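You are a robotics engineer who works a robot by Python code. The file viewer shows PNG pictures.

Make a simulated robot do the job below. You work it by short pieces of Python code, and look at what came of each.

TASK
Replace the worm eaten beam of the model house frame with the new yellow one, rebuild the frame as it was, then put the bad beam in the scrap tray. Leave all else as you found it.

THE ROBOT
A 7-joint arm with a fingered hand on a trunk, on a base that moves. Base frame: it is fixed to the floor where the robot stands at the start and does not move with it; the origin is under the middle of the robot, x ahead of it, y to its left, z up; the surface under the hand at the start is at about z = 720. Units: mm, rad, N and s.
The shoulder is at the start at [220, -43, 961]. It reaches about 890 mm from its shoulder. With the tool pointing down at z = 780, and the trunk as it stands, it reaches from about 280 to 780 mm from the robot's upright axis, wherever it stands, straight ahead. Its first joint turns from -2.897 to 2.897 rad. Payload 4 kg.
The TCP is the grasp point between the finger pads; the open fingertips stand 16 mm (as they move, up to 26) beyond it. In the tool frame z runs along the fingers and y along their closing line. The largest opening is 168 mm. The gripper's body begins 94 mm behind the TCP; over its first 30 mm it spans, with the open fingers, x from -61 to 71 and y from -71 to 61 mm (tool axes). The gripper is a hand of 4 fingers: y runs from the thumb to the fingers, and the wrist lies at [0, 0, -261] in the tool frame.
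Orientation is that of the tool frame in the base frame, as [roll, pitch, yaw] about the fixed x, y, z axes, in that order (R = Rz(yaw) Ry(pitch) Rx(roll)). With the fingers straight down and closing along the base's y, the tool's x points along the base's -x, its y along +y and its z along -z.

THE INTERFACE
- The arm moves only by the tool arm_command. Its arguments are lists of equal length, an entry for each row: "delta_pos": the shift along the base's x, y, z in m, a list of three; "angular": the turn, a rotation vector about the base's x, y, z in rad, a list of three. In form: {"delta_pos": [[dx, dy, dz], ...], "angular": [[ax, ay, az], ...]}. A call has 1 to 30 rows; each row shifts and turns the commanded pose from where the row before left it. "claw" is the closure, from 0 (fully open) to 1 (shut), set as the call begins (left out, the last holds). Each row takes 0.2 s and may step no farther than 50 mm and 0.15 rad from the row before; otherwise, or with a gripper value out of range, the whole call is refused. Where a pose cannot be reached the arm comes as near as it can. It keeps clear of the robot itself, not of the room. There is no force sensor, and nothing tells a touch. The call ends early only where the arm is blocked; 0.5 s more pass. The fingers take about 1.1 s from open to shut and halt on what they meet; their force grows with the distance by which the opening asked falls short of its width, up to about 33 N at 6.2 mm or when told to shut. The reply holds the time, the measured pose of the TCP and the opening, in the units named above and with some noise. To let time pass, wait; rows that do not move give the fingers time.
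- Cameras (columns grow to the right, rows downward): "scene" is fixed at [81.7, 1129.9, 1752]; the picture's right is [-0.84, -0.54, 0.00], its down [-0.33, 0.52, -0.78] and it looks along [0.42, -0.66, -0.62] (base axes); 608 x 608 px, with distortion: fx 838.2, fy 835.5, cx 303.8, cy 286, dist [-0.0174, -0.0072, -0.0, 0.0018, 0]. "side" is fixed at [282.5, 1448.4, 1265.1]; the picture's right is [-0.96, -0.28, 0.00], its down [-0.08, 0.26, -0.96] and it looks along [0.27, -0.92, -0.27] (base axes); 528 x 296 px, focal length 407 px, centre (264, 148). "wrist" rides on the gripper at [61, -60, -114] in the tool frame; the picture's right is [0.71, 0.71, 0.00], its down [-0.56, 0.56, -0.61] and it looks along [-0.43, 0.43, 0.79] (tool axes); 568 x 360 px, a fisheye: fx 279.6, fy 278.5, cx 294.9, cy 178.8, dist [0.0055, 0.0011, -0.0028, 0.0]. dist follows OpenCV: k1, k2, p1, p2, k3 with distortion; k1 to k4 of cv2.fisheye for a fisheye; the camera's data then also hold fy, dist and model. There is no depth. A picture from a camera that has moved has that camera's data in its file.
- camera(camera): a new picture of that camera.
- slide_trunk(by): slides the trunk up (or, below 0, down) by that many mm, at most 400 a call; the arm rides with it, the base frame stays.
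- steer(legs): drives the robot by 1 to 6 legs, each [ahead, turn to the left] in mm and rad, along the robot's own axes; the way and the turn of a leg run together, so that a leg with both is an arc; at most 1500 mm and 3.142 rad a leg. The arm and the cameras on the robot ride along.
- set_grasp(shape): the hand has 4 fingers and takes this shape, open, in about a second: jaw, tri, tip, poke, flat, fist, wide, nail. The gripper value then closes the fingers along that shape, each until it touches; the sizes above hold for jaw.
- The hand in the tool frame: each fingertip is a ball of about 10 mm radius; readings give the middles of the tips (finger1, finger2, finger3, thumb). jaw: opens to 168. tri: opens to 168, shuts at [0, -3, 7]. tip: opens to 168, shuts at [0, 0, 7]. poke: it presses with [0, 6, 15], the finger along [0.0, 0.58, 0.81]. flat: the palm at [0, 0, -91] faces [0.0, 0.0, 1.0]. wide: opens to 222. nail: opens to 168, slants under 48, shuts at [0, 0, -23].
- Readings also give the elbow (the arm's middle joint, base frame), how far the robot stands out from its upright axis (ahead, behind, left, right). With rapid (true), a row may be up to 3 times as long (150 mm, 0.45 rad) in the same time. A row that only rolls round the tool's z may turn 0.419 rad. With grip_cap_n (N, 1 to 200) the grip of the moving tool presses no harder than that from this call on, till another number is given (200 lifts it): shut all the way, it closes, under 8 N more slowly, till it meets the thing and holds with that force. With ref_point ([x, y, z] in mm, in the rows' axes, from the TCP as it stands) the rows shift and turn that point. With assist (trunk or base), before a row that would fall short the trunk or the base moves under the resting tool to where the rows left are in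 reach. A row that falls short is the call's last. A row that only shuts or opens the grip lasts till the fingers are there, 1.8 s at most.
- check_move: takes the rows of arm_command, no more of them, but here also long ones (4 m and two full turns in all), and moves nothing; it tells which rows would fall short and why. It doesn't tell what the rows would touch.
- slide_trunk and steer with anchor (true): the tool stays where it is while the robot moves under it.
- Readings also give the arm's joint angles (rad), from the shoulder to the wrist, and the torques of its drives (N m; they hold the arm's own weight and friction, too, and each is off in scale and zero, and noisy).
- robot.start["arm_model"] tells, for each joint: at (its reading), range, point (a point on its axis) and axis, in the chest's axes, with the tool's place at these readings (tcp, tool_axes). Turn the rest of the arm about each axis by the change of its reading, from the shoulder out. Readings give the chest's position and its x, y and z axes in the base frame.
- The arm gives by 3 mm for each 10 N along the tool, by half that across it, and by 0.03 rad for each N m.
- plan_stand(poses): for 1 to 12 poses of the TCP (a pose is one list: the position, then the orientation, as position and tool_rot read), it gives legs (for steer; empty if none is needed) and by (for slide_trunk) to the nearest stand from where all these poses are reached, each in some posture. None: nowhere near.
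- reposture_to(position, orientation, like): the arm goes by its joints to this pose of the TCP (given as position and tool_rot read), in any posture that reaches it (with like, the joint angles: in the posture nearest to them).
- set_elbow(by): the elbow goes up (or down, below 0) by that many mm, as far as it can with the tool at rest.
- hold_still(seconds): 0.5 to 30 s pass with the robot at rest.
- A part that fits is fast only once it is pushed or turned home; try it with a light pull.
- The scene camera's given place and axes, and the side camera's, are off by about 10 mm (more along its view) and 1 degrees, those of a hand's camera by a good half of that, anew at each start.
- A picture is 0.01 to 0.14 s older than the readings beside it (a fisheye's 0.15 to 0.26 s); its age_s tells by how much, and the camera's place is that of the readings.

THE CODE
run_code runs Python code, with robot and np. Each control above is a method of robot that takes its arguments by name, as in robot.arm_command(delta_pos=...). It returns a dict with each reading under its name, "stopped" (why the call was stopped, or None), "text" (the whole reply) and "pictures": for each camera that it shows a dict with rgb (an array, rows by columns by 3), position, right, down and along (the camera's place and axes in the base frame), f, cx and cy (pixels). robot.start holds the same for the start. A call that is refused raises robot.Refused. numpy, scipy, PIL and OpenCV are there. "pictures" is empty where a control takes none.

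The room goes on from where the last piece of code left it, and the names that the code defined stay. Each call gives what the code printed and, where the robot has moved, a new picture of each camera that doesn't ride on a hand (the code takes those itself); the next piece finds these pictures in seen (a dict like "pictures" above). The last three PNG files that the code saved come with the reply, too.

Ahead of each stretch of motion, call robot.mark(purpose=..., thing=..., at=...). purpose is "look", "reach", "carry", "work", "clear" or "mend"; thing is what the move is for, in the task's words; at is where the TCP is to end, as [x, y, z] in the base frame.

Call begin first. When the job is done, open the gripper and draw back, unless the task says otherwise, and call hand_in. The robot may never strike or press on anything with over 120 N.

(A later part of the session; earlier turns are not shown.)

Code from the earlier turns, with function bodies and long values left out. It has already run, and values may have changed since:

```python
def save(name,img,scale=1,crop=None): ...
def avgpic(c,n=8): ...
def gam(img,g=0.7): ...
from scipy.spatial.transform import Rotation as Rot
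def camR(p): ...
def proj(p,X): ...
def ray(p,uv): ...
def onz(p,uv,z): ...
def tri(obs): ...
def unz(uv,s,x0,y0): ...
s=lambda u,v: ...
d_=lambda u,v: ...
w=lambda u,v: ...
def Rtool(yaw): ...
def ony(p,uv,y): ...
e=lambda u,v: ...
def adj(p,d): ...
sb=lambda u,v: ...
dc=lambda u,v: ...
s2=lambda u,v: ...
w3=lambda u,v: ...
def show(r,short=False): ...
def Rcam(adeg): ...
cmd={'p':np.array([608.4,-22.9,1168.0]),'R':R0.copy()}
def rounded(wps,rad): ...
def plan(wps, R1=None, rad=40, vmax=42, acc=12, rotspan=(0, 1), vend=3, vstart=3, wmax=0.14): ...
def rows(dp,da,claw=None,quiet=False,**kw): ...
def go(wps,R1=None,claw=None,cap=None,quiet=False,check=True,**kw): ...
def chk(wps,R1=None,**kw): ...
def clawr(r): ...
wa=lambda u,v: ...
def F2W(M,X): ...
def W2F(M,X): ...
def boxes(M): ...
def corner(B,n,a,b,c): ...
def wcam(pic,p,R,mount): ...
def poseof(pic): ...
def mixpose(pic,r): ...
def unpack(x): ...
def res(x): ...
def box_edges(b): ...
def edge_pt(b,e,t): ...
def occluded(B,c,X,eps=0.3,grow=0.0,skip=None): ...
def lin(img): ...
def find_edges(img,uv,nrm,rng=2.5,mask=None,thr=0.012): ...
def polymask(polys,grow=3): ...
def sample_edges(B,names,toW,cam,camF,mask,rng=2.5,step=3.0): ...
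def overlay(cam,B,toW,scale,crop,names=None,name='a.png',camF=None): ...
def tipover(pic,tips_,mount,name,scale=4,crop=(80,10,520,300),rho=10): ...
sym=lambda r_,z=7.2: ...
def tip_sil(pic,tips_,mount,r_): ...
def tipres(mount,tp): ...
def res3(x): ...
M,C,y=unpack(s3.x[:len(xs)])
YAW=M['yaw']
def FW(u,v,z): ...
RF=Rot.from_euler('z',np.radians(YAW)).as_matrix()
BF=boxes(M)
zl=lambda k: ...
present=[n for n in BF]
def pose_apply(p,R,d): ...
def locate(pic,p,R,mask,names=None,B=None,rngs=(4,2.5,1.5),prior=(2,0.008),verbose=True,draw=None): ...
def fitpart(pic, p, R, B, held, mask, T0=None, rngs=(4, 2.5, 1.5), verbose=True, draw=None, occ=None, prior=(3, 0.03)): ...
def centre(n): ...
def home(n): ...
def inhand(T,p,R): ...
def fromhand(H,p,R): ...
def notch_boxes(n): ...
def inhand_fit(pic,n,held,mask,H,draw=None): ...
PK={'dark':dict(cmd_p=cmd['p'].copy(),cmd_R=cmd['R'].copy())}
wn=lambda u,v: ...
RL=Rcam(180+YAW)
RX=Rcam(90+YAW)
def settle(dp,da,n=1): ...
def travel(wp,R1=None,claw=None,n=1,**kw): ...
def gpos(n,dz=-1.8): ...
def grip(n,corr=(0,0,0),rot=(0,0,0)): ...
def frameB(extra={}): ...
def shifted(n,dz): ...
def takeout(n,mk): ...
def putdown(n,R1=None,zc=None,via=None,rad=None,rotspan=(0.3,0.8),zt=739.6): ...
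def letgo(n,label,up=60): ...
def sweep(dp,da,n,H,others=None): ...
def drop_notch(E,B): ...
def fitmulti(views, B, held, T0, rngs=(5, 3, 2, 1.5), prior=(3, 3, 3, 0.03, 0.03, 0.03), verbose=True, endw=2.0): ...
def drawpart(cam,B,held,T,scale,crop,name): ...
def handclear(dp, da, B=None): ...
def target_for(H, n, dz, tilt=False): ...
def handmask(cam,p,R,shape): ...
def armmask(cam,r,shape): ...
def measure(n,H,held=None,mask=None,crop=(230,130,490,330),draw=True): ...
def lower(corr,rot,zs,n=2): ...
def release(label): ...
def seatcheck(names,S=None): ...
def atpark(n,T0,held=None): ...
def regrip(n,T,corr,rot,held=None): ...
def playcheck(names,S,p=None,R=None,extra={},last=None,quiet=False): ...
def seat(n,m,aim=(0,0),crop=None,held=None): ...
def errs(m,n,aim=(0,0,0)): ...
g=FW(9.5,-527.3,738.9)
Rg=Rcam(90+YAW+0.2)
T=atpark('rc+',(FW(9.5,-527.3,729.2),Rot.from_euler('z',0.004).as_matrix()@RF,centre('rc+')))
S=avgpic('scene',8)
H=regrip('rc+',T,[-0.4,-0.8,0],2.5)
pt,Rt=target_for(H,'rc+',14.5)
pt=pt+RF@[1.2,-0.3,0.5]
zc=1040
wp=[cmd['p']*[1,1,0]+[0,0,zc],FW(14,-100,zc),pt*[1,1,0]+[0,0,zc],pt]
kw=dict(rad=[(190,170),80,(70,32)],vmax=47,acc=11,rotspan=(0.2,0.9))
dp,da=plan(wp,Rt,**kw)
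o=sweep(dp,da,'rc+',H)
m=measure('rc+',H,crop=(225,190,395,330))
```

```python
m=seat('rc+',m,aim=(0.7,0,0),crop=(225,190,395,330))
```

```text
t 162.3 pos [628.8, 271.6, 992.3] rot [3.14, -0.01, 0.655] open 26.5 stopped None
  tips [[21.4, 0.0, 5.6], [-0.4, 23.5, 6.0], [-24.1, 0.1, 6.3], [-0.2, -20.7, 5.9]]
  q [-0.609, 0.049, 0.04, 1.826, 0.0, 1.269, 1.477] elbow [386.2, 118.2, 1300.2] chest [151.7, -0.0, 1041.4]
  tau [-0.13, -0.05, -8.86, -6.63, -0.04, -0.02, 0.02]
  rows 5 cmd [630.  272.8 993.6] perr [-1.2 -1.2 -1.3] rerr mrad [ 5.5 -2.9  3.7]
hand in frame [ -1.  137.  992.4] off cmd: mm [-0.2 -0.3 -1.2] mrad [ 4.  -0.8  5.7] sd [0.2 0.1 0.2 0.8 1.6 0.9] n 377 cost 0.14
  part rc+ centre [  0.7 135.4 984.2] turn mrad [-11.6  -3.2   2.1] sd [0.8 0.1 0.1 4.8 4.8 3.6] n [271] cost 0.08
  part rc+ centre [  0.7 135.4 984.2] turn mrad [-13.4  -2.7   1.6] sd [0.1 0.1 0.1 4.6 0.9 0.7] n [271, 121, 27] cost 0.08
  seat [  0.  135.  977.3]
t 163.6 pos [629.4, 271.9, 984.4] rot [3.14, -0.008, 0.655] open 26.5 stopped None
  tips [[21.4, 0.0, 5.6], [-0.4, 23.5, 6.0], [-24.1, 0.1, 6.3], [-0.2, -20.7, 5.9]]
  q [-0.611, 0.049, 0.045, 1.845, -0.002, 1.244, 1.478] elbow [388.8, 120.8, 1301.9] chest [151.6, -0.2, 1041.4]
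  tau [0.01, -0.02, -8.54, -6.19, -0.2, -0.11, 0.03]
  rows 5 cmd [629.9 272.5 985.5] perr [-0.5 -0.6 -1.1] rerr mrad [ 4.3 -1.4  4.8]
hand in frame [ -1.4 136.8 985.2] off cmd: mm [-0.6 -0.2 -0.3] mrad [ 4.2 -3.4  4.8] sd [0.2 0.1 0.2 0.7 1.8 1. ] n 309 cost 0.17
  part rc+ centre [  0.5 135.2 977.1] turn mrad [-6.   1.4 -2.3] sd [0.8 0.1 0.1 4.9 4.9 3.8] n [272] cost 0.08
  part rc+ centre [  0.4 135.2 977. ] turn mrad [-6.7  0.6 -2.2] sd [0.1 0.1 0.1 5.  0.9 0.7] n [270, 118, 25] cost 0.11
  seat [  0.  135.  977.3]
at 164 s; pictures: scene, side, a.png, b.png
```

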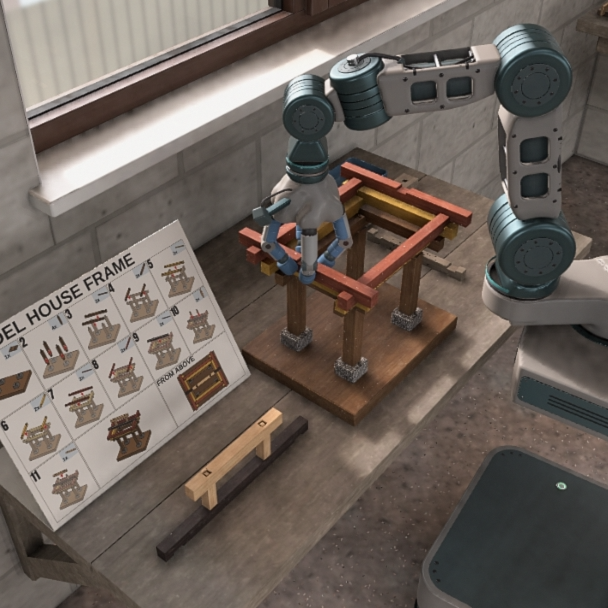

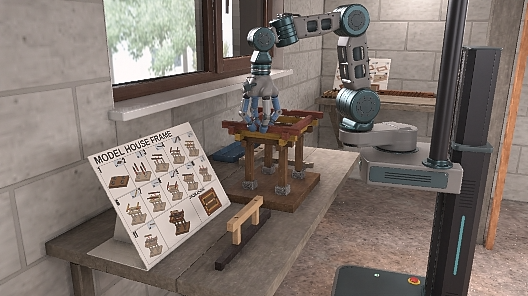

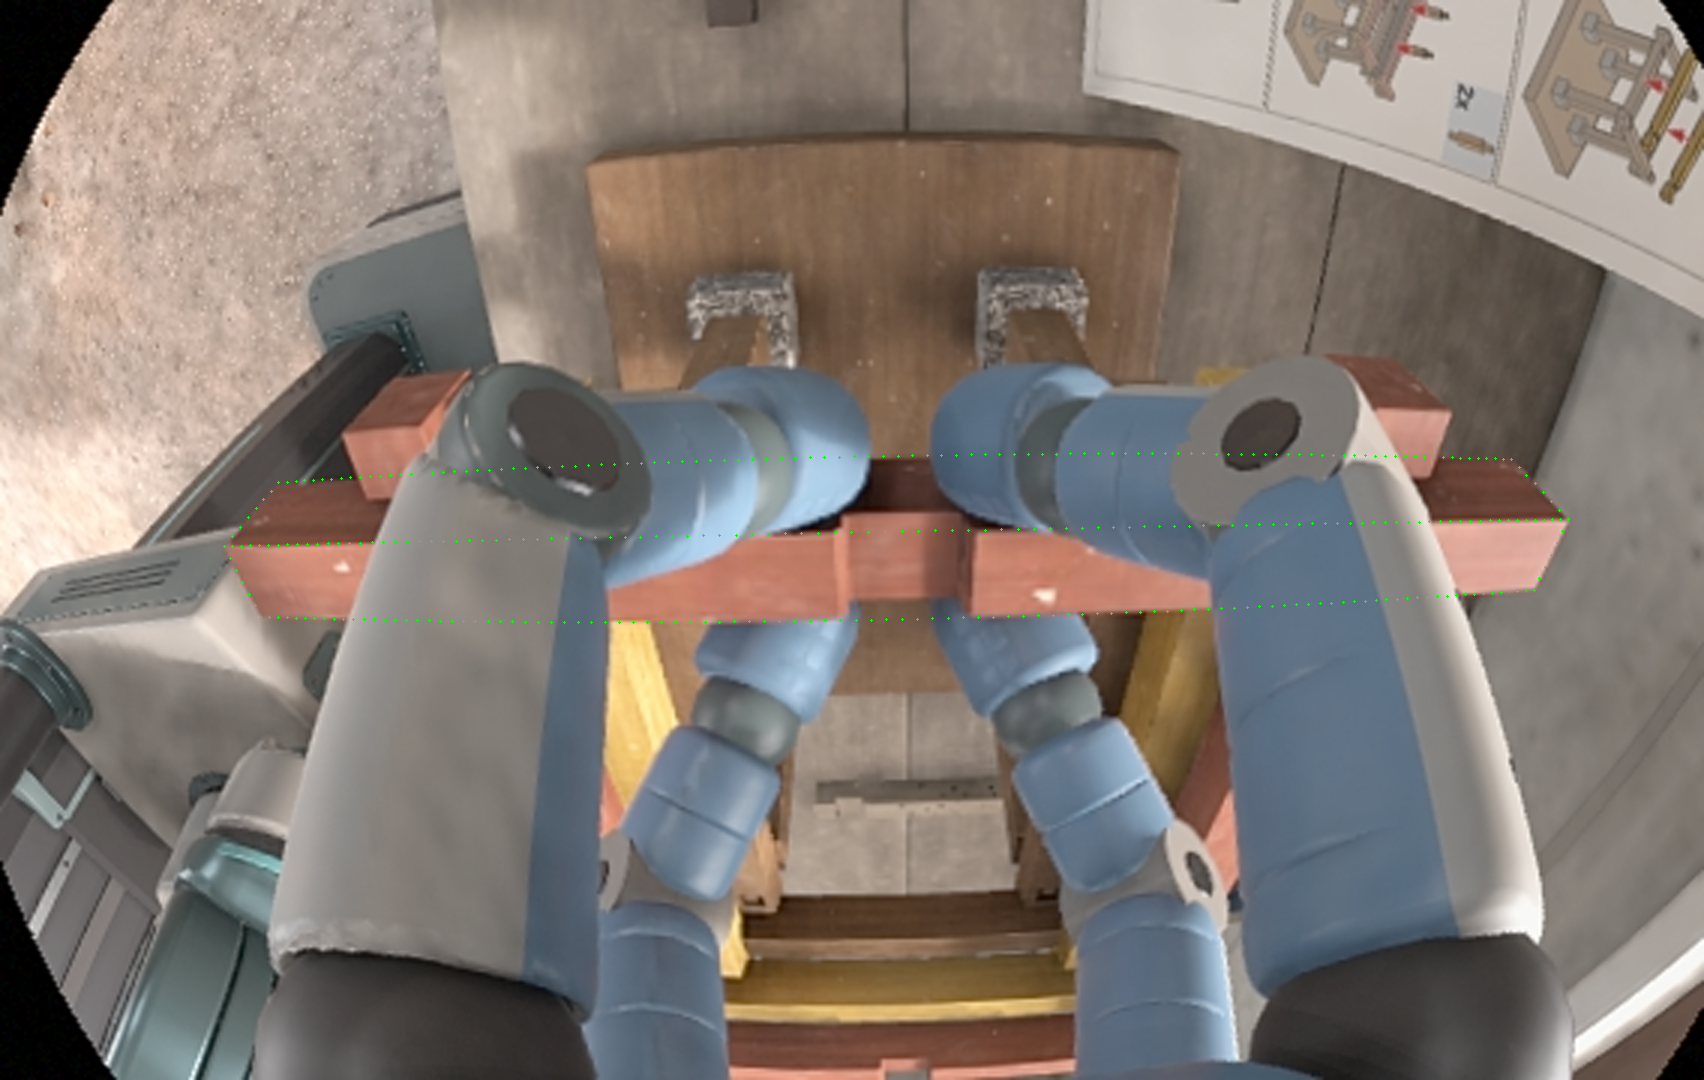

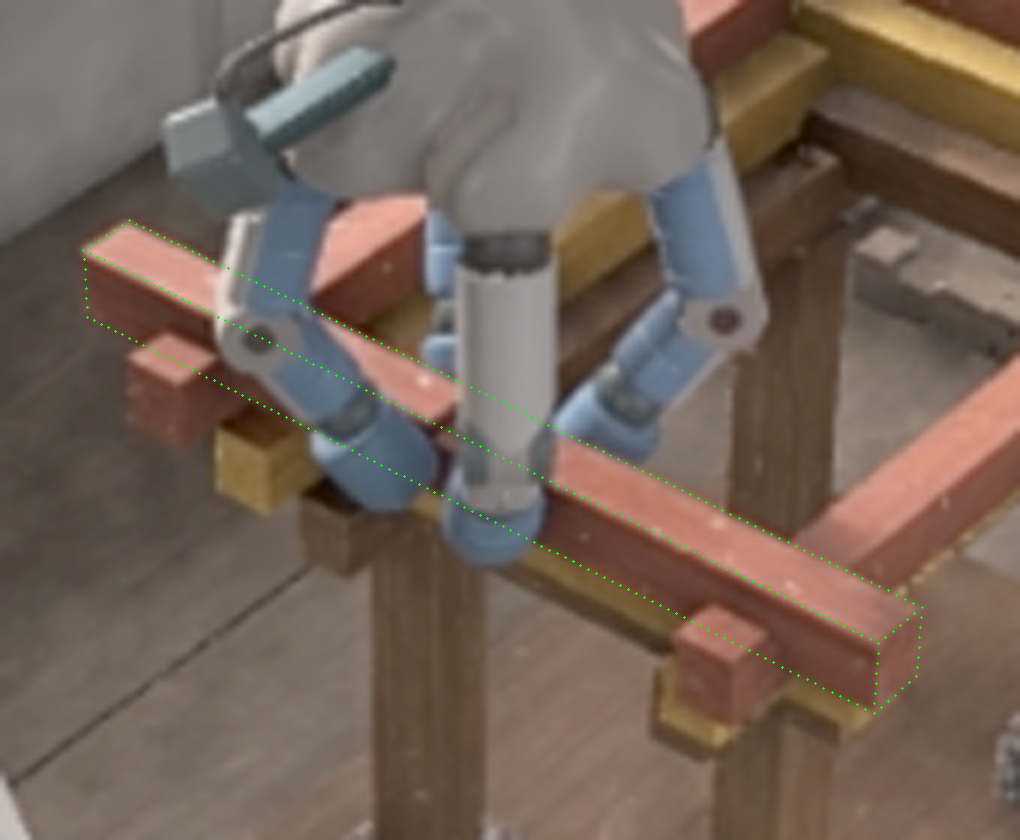

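```python
import inspect
S=avgpic('scene',6); D=avgpic('side',6)
save('a.png',S['rgb'],2); save('b.png',D['rgb'],2)
print(cmd['last']['text'])
```

```text
time: 163.6
position: [629.4, 271.9, 984.4]
tool_rot: [3.14, -0.008, 0.655]
opening: 26.5
shape: jaw
fingertips: [[21.4, 0.0, 5.6], [-0.4, 23.5, 6.0], [-24.1, 0.1, 6.3], [-0.2, -20.7, 5.9]]
joint angles: [-0.611, 0.049, 0.045, 1.845, -0.002, 1.244, 1.478]
joint torques: [0.01, -0.02, -8.54, -6.19, -0.2, -0.11, 0.03]
elbow: [388.8, 120.8, 1301.9]
joints allow a turn about the tool's z of: [1.745, -4.712]
trunk travel left (down, up): [-525.0, 65.0]
robot x, y, heading: [147.3, 1.8, -0.002]
stands out: [541.0, 255.0, 387.0, 267.0]
chest position: [151.6, -0.2, 1041.4]
chest axes: [[1.0, -0.0002, 0.0], [0.0002, 1.0, 0.0], [0.0, 0.0, 1.0]]
at 164 s; pictures: a.png, b.png
```

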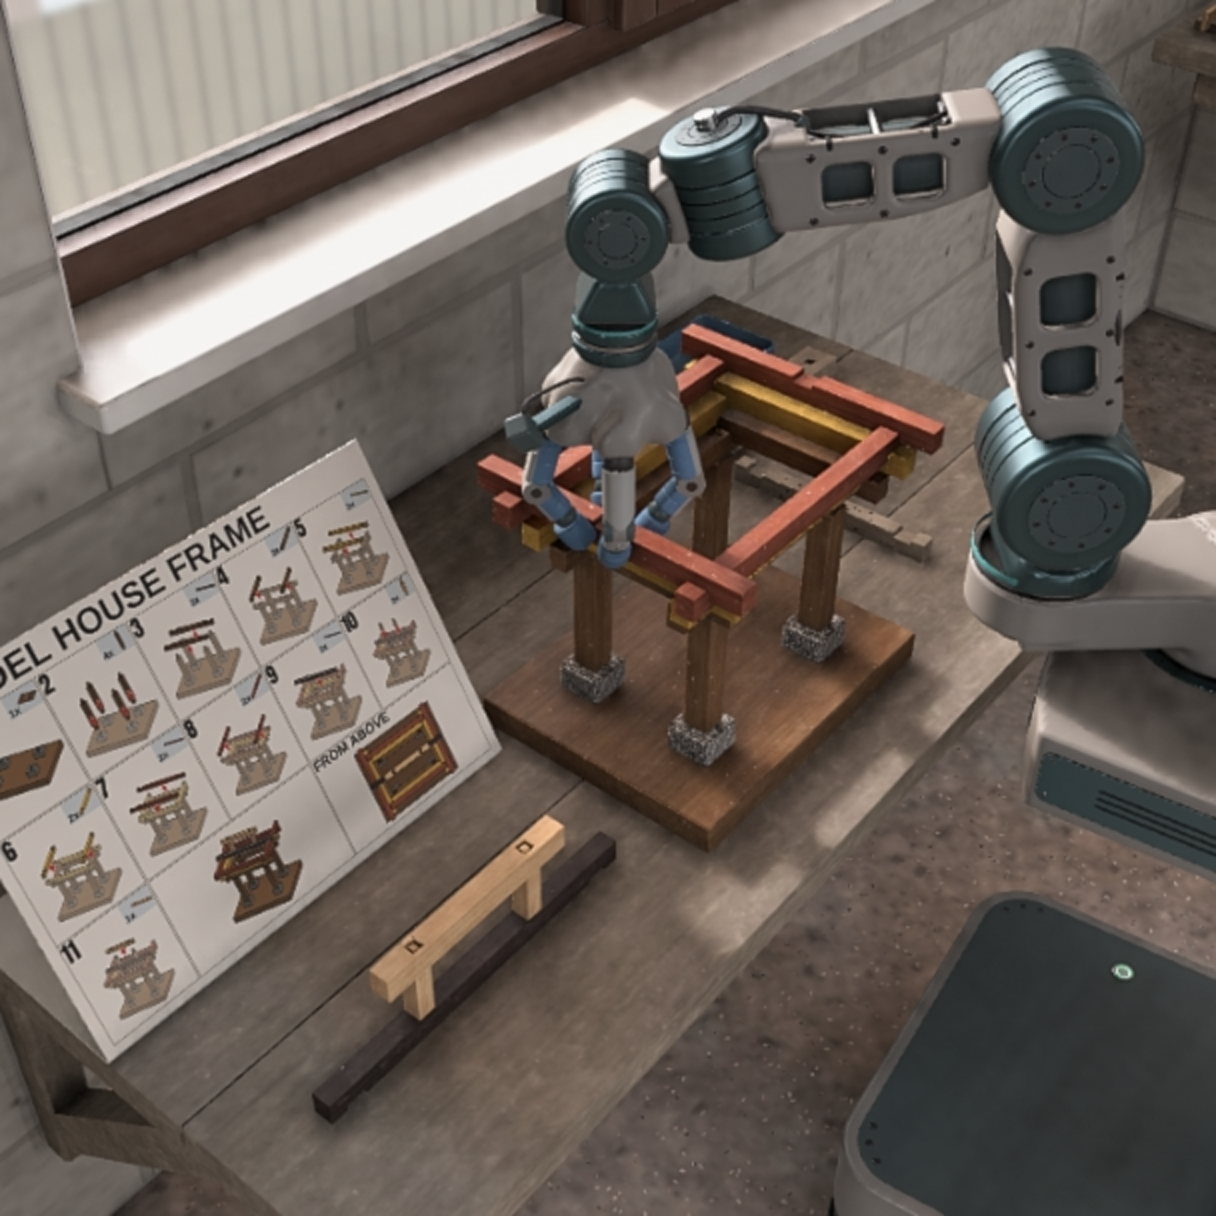

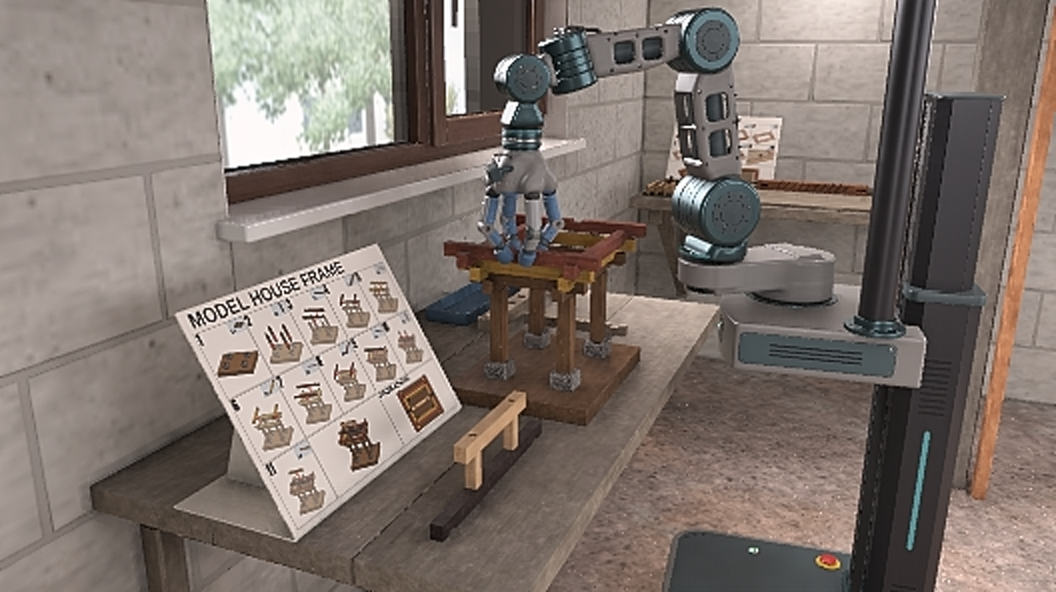

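```python
present.append('rc+')
cs=dict(C['S'],rgb=S['rgb']); cd=dict(C['D'],rgb=D['rgb'])
ms=handmask(cs,cmd['p'],cmd['R'],(608,608))|armmask(cs,cmd['last'],(608,608)); md=handmask(cd,cmd['p'],cmd['R'],D['rgb'].shape)
Td=fitmulti([(cs,ms,1),(cd,md,0.7)],BF,['dark','ridge'],(FW(-59.3,370.3,730.8),RF,centre('dark')),prior=(3,3,3,.004,.004,.03))
drawpart(cs,BF,['dark','ridge'],Td,5,(140,390,330,580),'a.png')
pg=PK['dark']['cmd_p'].copy()
wps=[cmd['p']+[0,0,55],np.r_[pg[:2],1030],pg]
dp,da=plan(wps,RL,rad=45,rotspan=(0.08,0.68))
P=cmd['p']+np.cumsum(dp,0)
print(np.c_[W2F(M,P),np.cumsum(da[:,2])].round(2))
handclear(dp,da); chk(wps,RL,rad=45,rotspan=(0.08,0.68))
```

```text
part dark centre [-61.2 371.  730.2] turn mrad [ 3.1 -0.2  9.4] sd [0.4 0.4 0.6 1.6 1.8 1.1] n [617, 210] cost 0.05
[[  -0.8  137.   994.4    0. ]
 [  -1.5  139.6 1014.7    0. ]
 [  -6.9  161.1 1036.4    0. ]
 [ -16.   196.7 1037.8    0.1]
 [ -22.4  222.2 1036.7    0.2]
 [ -27.8  243.1 1035.7    0.4]
 [ -33.1  264.1 1034.8    0.5]
 [ -38.4  285.  1033.8    0.7]
 [ -43.7  306.  1032.9    0.8]
 [ -49.1  326.9 1031.9    0.9]
 [ -54.2  347.3 1027.5    1.1]
 [ -58.3  363.2 1013.9    1.2]
 [ -59.9  369.6  993.2    1.4]
 [ -60.   370.   965.1    1.5]
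 [ -60.   370.   926.1    1.6]
 [ -60.   370.   884.5    1.6]
 [ -60.   370.   842.9    1.6]
 [ -60.   370.   801.8    1.6]
 [ -60.   370.   769.5    1.6]
 [ -60.   370.   748.9    1.6]
 [ -60.   370.   740.     1.6]]
clearance cam/body/neck/wrist [133.8  53.6 143.6 157.5] knuckles 37.0 tips 6.0
21 every row is in reach
fingertips at the last pose, as now bent (base frame): [[585.0, 527.0, 733.0], [616.0, 525.0, 733.0], [613.0, 492.0, 733.0], [582.0, 498.0, 733.0]]
at 164 s; pictures: scene, side, a.png
```

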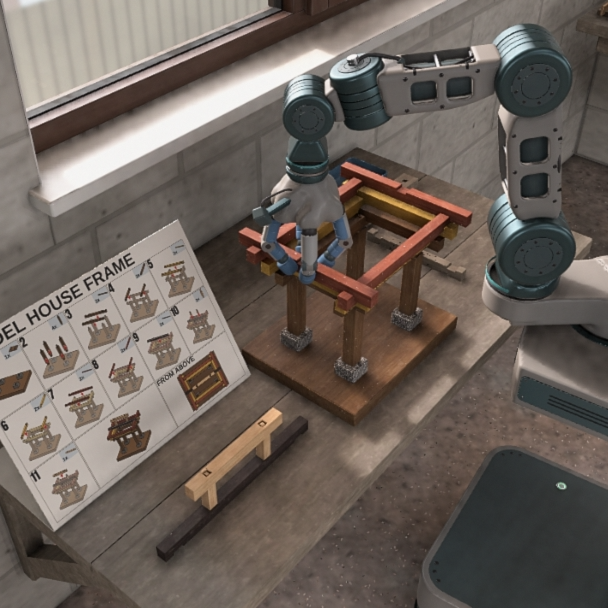

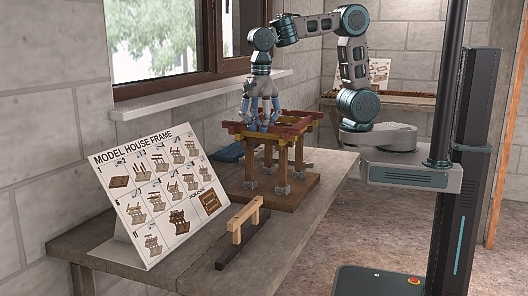

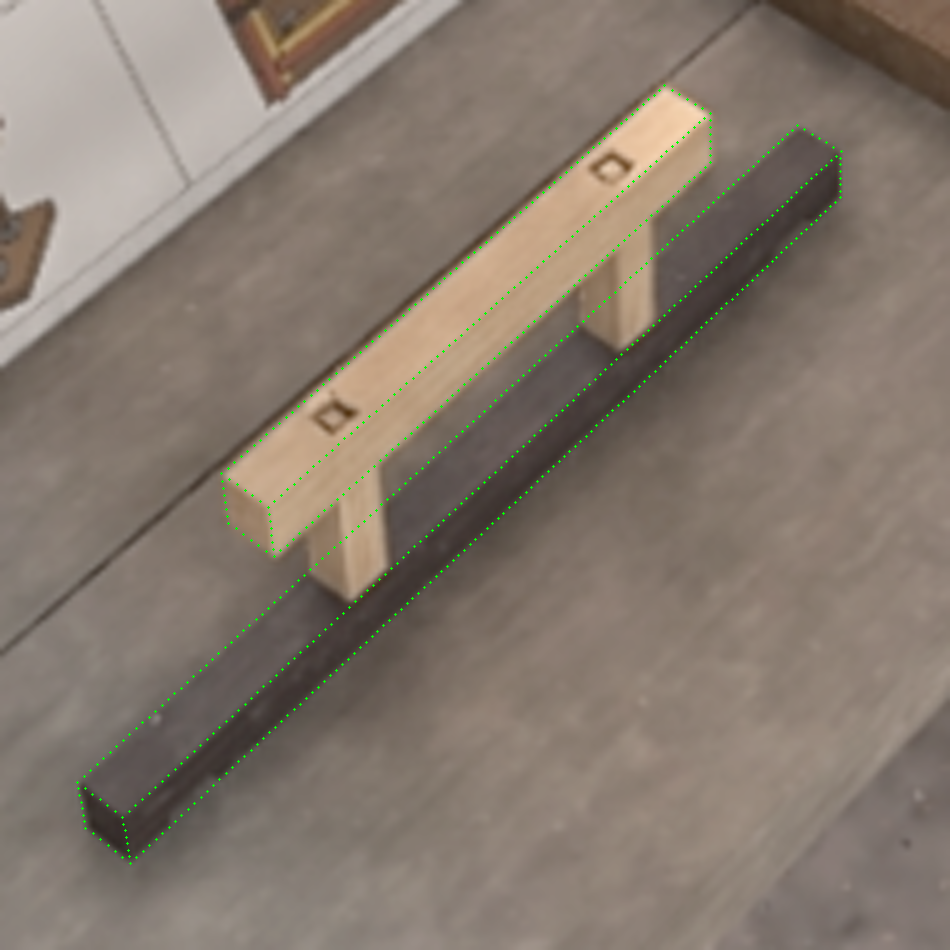

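```python
release('red cross beam')
robot.mark(purpose='reach',thing='top beam with posts and ridge',at=pg.tolist())
wps=[cmd['p']+[0,0,58],np.r_[pg[:2],1030],pg]
r=travel(wps,RL,n=2,rad=40,rotspan=(0.1,0.68),acc=10)
T=atpark('dark',(FW(-59.3,370.3,730.8),RF,centre('dark')),held=['dark','ridge'])
```

```text
t 164.9 pos [629.5, 272.1, 984.2] rot [3.14, -0.01, 0.655] open 66.0 stopped None
  rows 1 cmd [629.9 272.5 985.5] perr [-0.4 -0.4 -1.3] rerr mrad [ 5.5 -3.   4.8]
t 169.8 pos [598.3, 510.3, 738.0] rot [-3.141, 0.002, 2.241] open 65.5 stopped None
  tips [[43.0, 0.5, 5.8], [-0.7, 41.7, 7.0], [-42.2, -0.3, 5.6], [0.3, -42.0, 5.7]]
  q [-0.67, -0.34, 0.988, 1.283, 0.0, 0.873, 0.339] elbow [468.4, 302.4, 1157.1] chest [151.6, -0.0, 1041.4]
  tau [0.3, -0.23, -16.8, -5.32, 0.0, -0.01, 0.01]
  rows 24 cmd [598.1 510.8 740. ] perr [ 0.2 -0.5 -2. ] rerr mrad [-1.9 -0.8  0.6]
  part dark centre [-60.6 371.5 731.2] turn mrad [0.9 1.2 6.8] sd [0.  0.1 0.  0.4 0.7 0.5] n [791] cost 0.05
  hand [-60. 370. 740.] yaw rel RX mrad 1570.796326794899
at 170 s; pictures: scene, side, a.png
```

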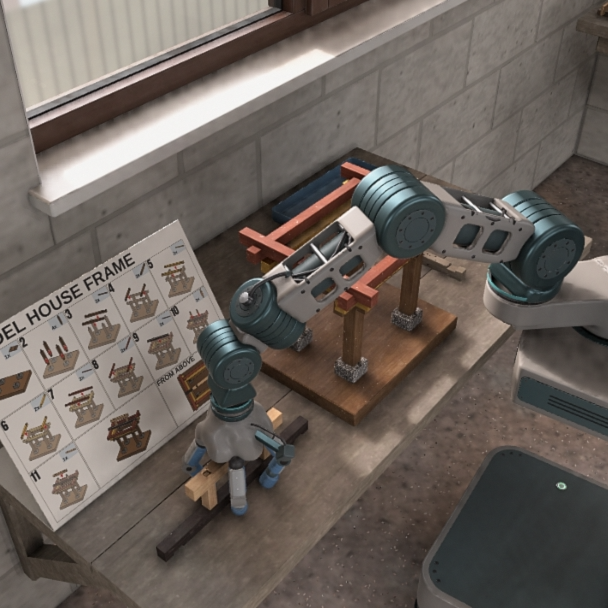

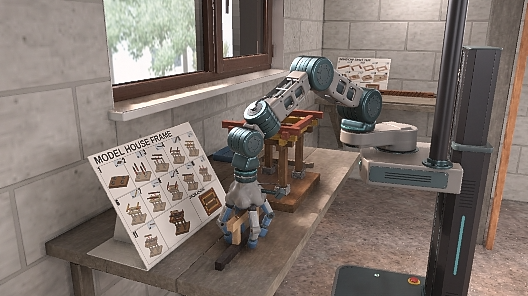

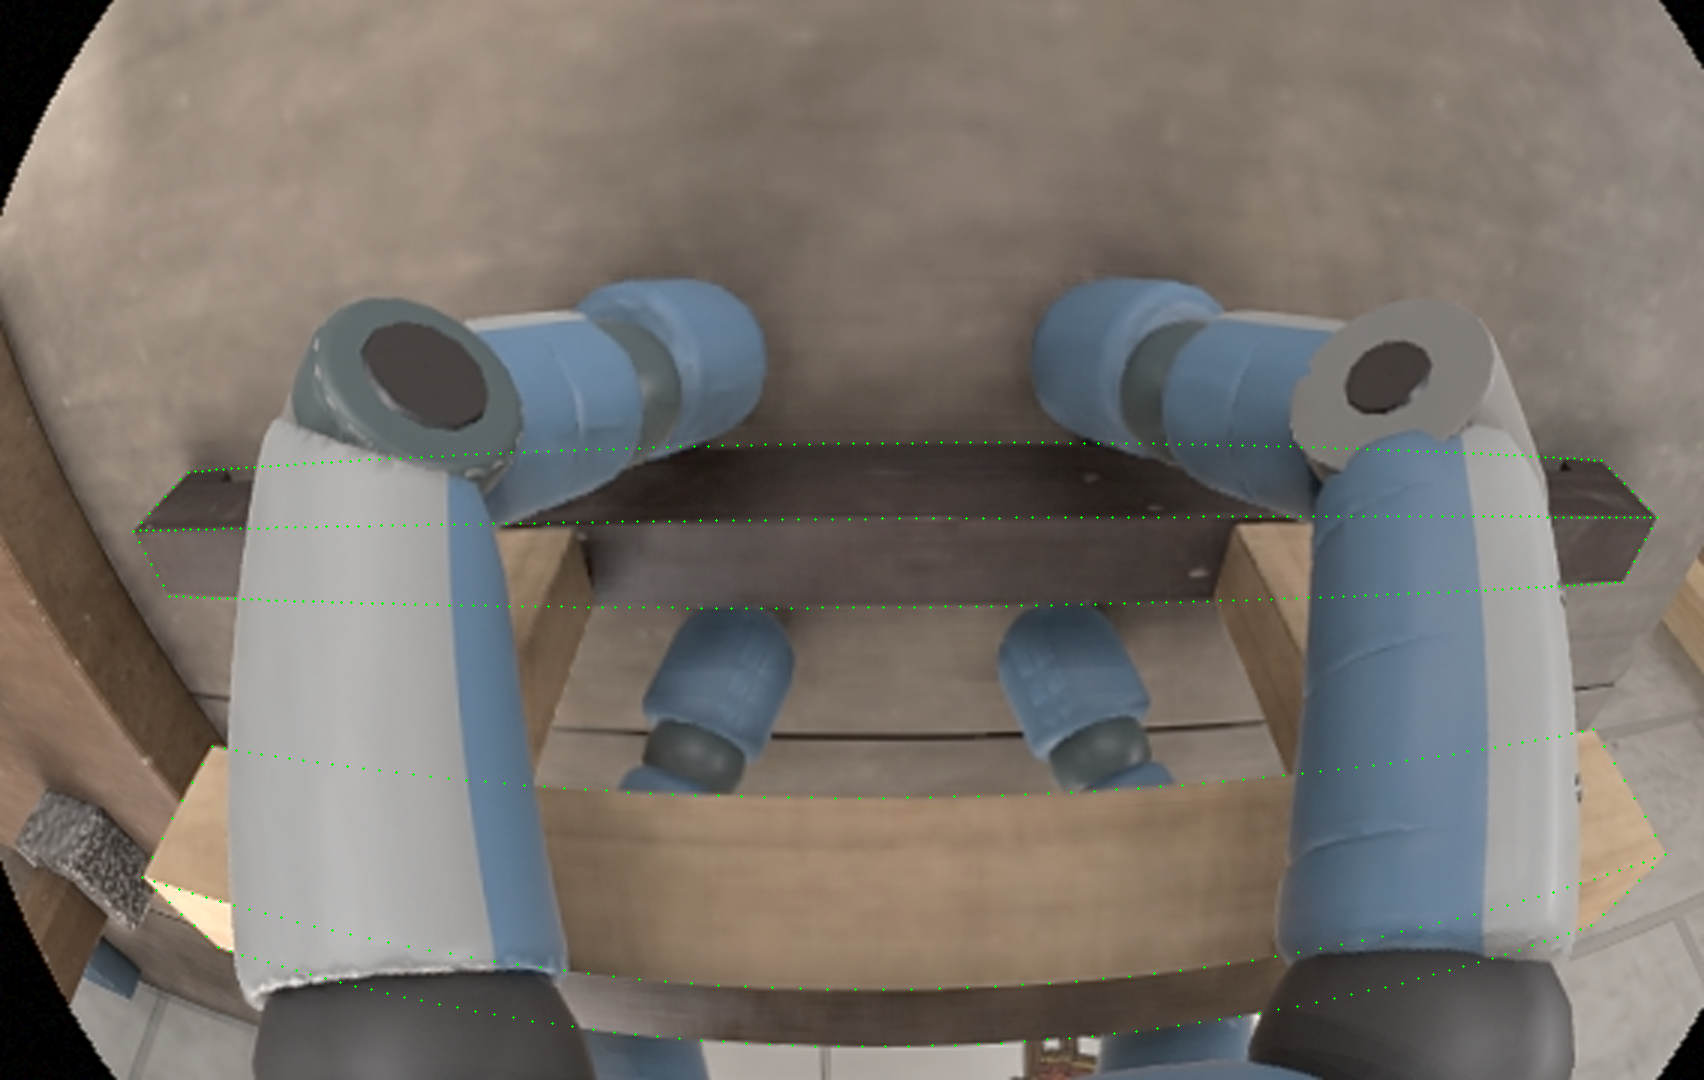

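```python
H=regrip('dark',T,(-1.0,1.2,0),5,held=['dark','ridge'])
print(H[0], PK['dark']['H'][0])
pt,Rt=target_for(H,'dark',14); print(pt,W2F(M,pt))
wps=[np.r_[cmd['p'][:2],1055],np.r_[pt[:2],1055],pt]
dp,da=plan(wps,Rt,rad=30,vmax=40,acc=8)
print(len(dp)); o=sweep(dp,da,'dark',H); print(o[1::2].round())
```

```text
t 171.9 pos [597.7, 511.6, 737.0] rot [-3.141, 0.001, 2.239] open 31.4 stopped None
  tips [[27.3, 0.0, 6.3], [-0.1, 23.7, 7.1], [-24.5, -0.3, 6.9], [0.1, -26.4, 7.4]]
  q [-0.672, -0.339, 0.99, 1.278, 0.0, 0.874, 0.34] elbow [466.0, 308.3, 1154.5] chest [151.7, -0.0, 1041.4]
  tau [-0.61, -0.29, -16.05, -5.41, -0.15, 0.14, -0.01]
  rows 8 cmd [597.2 512.1 740. ] perr [ 0.5 -0.5 -3. ] rerr mrad [-1.2 -0.2 -6.4]
  part dark centre [-60.7 371.3 730.7] turn mrad [-0.7  2.1 14.5] sd [0.  0.1 0.  0.4 0.8 0.5] n [814] cost 0.05
  hand [-61.  371.2 740. ]
[-0.1  0.3  9.3] [-0.2  0.7  9.2]
[ 614.6  136.2 1012.6] [[  -0.3   -0.1 1012.6]]
23
min to J1 (high part) 375.0 all 375.0 beam-frame 4.0 24.0 camera-frame 156.0
[[ -61.  371.  747.  506.   51.  238.]
 [ -61.  371.  760.  506.   51.  233.]
 [ -61.  371.  782.  506.   53.  228.]
 [ -61.  371.  810.  506.   67.  223.]
 [ -61.  371.  846.  506.   94.  221.]
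 [ -61.  371.  885.  506.   79.  223.]
 [ -61.  371.  923.  506.   61.  231.]
 [ -61.  371.  961.  505.   53.  245.]
 [ -61.  371. 1000.  505.   53.  264.]
 [ -61.  369. 1038.  504.   66.  285.]
 [ -56.  339. 1055.  484.   58.  272.]
 [ -50.  301. 1055.  461.   46.  246.]
 [ -43.  263. 1055.  439.   46.  223.]
 [ -37.  225. 1055.  421.   46.  204.]
 [ -31.  188. 1055.  405.   46.  192.]
 [ -25.  150. 1055.  392.   46.  187.]
 [ -19.  112. 1055.  382.   46.  187.]
 [ -12.   74. 1055.  377.   46.  194.]
 [  -7.   39. 1055.  375.   46.  199.]
 [  -2.   11. 1051.  376.   42.  194.]
 [  -0.    1. 1033.  377.   24.  177.]
 [  -0.   -0. 1019.  377.   10.  163.]
 [  -0.   -0. 1013.  377.    4.  156.]]
at 172 s; pictures: scene, side, a.png
```

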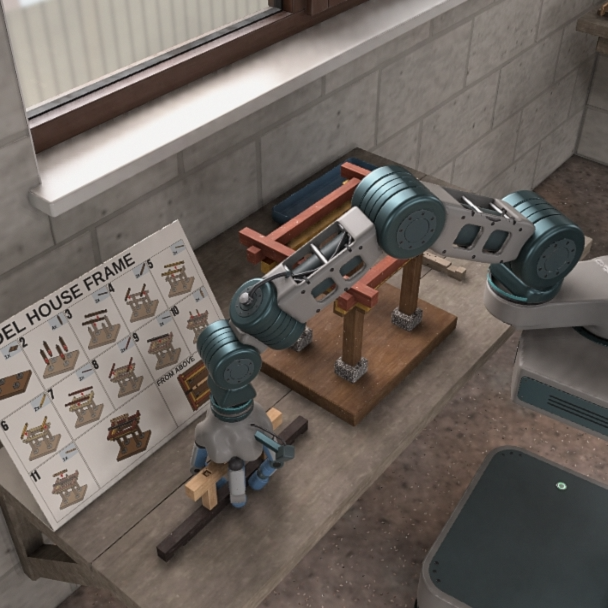

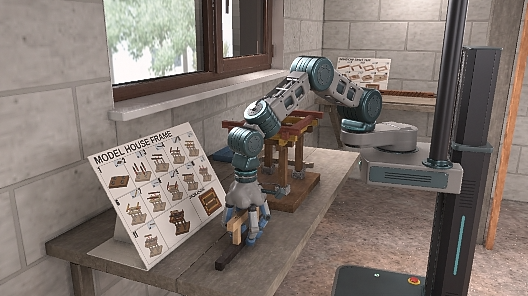

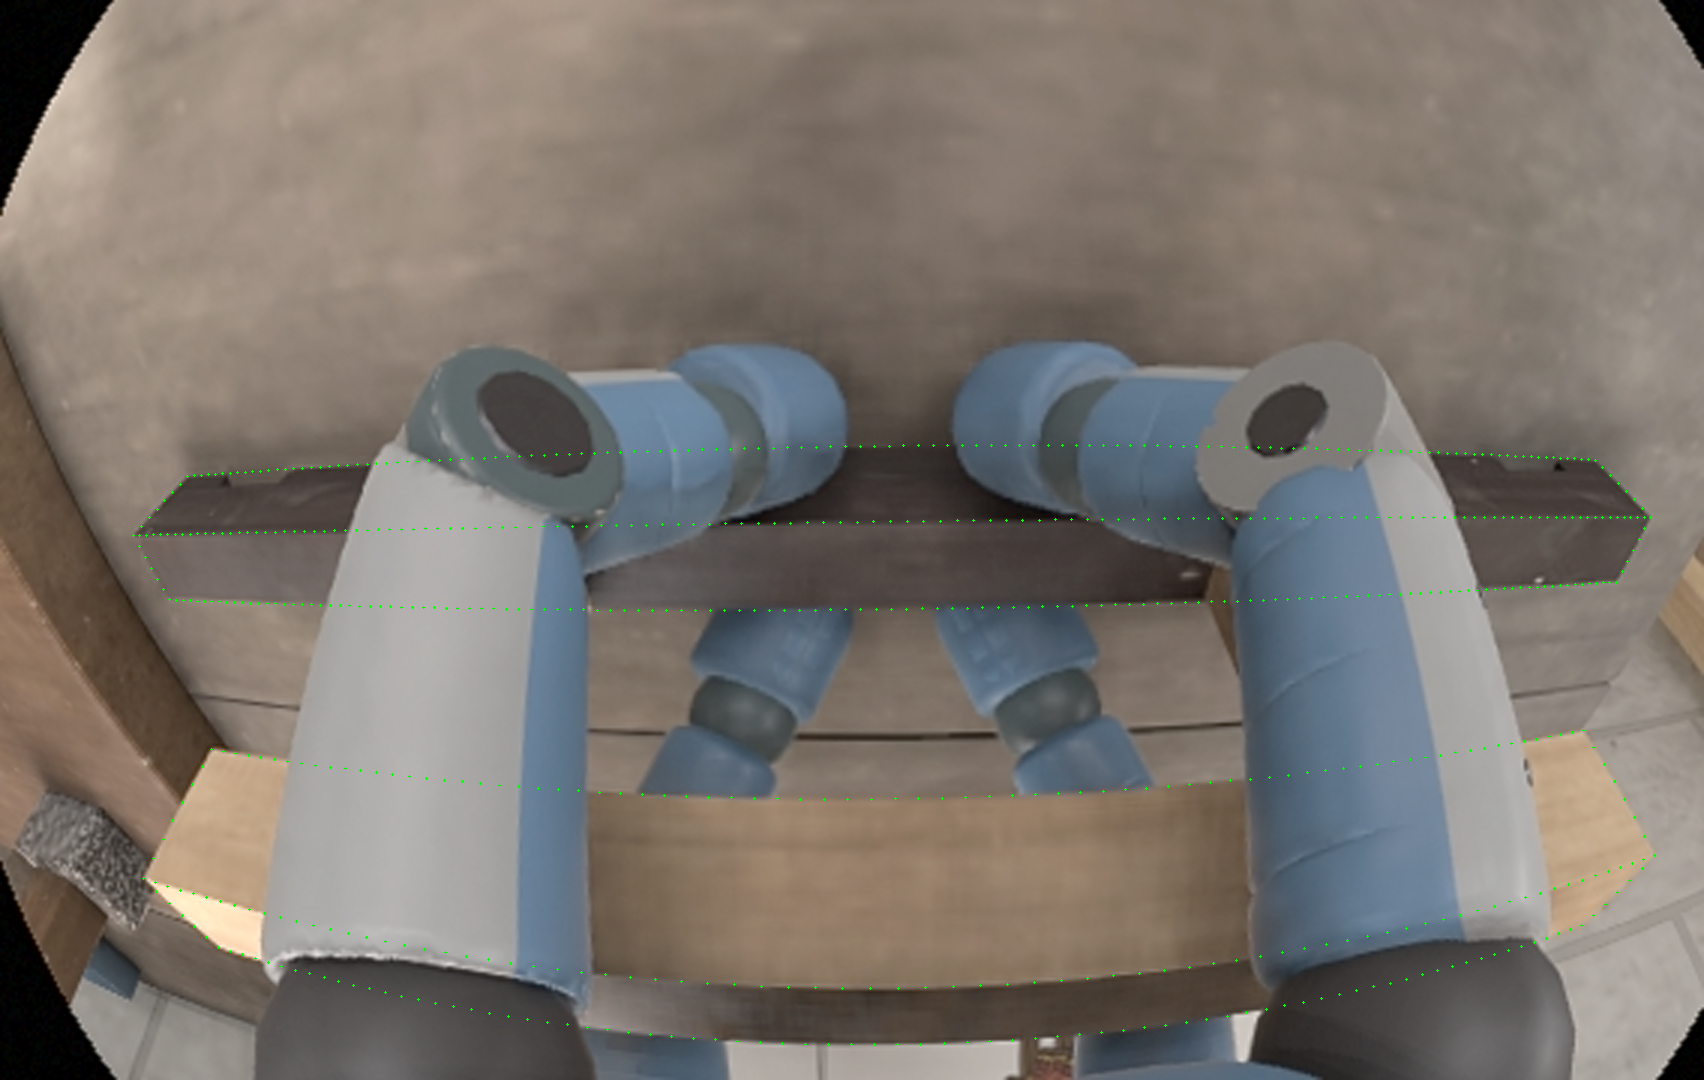

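```python
r=robot.camera(camera='wrist'); print(r['text'])
W=avgpic('wrist',4)
im=np.vstack([W['rgb'],PK['dark']['pic']['rgb']]); save('a.png',im,2)
```

```text
taken
at 172 s; pictures: a.png
```

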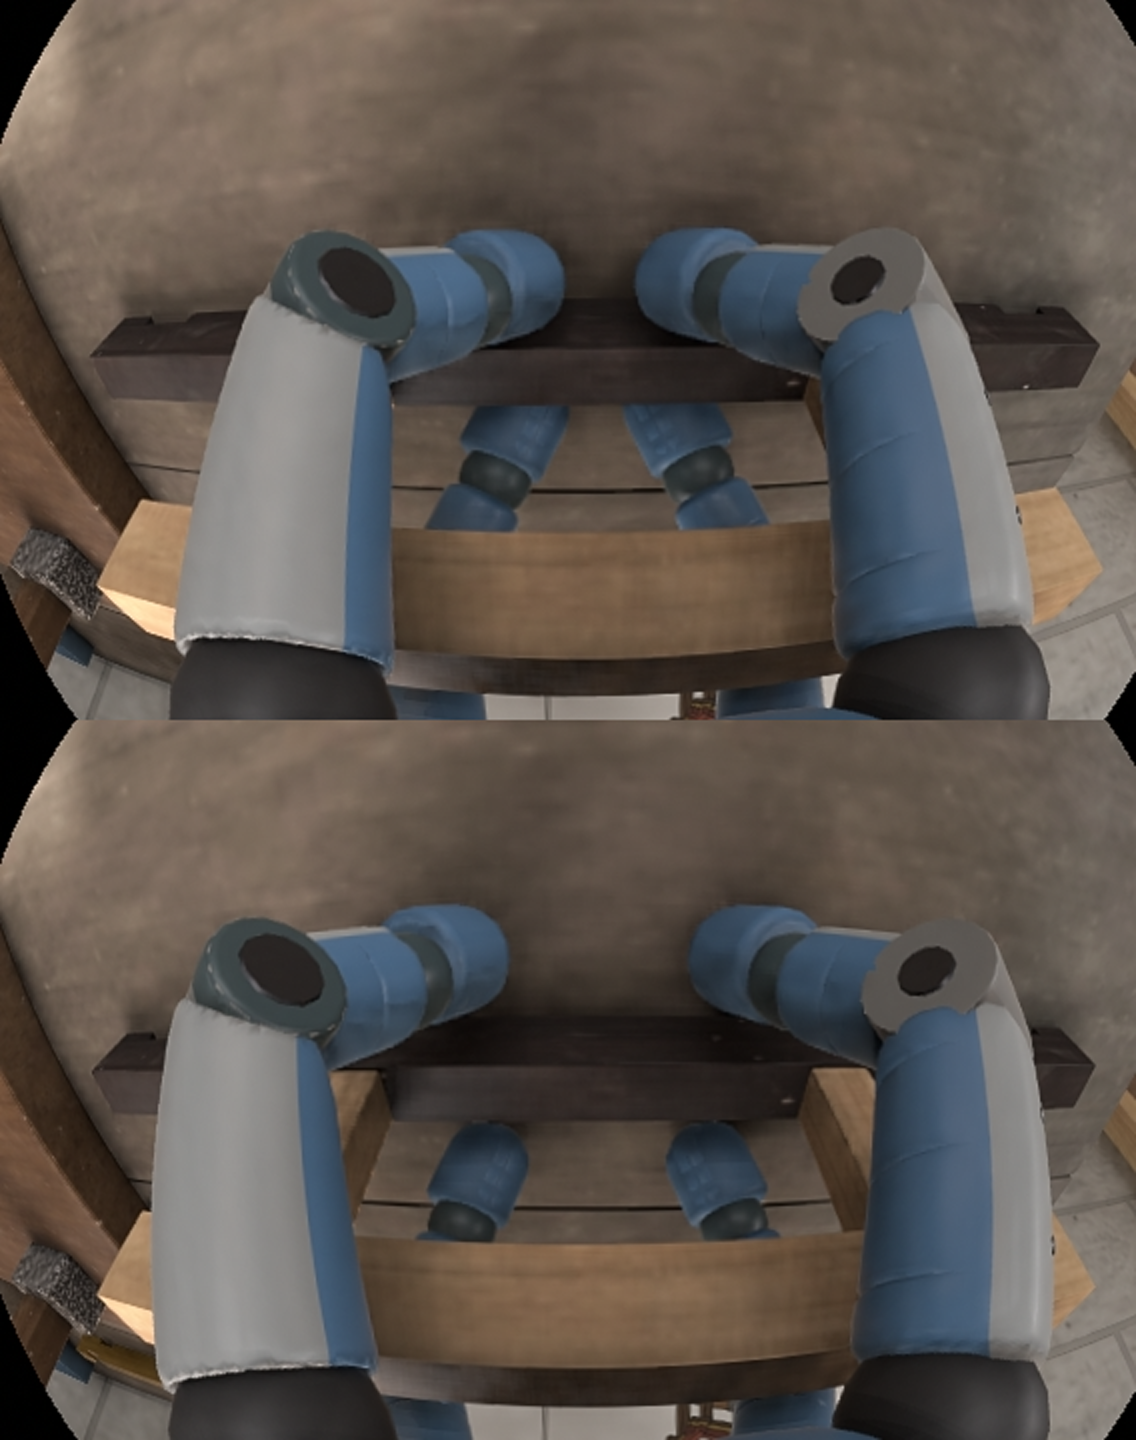

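```python
robot.mark(purpose='carry',thing='top beam with posts and ridge',at=(pt-[0,0,15]).tolist())
pt2=pt+[0,0,2]
wps=[np.r_[cmd['p'][:2],1052],np.r_[pt[:2],1052],pt2]
r=travel(wps,Rt,n=2,rad=30,vmax=40,acc=8)
m=measure('dark',H,crop=(230,110,470,330),held=['dark','ridge'])
print(errs(m,'dark',(0.6,0,0)))
```

```text
t 177.2 pos [613.2, 136.0, 1013.3] rot [-3.139, -0.002, 2.234] open 30.2 stopped None
  tips [[23.4, -0.2, 6.5], [0.1, 20.8, 6.1], [-22.2, -0.4, 5.6], [0.2, -21.9, 4.2]]
  q [-0.208, -0.19, -0.234, 2.033, -0.007, 1.346, -0.257] elbow [349.2, 24.5, 1302.6] chest [151.7, -0.1, 1040.9]
  tau [-0.2, -0.08, -5.76, -7.1, 0.06, 0.08, 0.02]
  rows 24 cmd [ 614.6  136.2 1014.6] perr [-1.4 -0.2 -1.3] rerr mrad [-0.   3.3  3.1]
hand in frame [  -1.6    0.3 1013.7] off cmd: mm [-1.3  0.4 -0.9] mrad [-10.6   1.8   0.3] sd [0.1 0.3 0.1 1.9 1.  0.6] n 811 cost 0.15
  part dark centre [  -1.     0.8 1005.7] turn mrad [-17.8   3.8   4.7] sd [0.  0.1 0.  0.4 0.8 0.5] n [820] cost 0.04
  part dark centre [  -0.9    0.8 1005.8] turn mrad [-17.6   3.5   4.6] sd [0.  0.1 0.  0.4 0.7 0.5] n [821, 115, 14] cost 0.07
  seat [  0.    0.  989.3]
(array([-1.5,  0.8, 16.5]), array([-17.6,   3.5,   4.6]))
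at 177 s; pictures: scene, side, a.png, b.png
```

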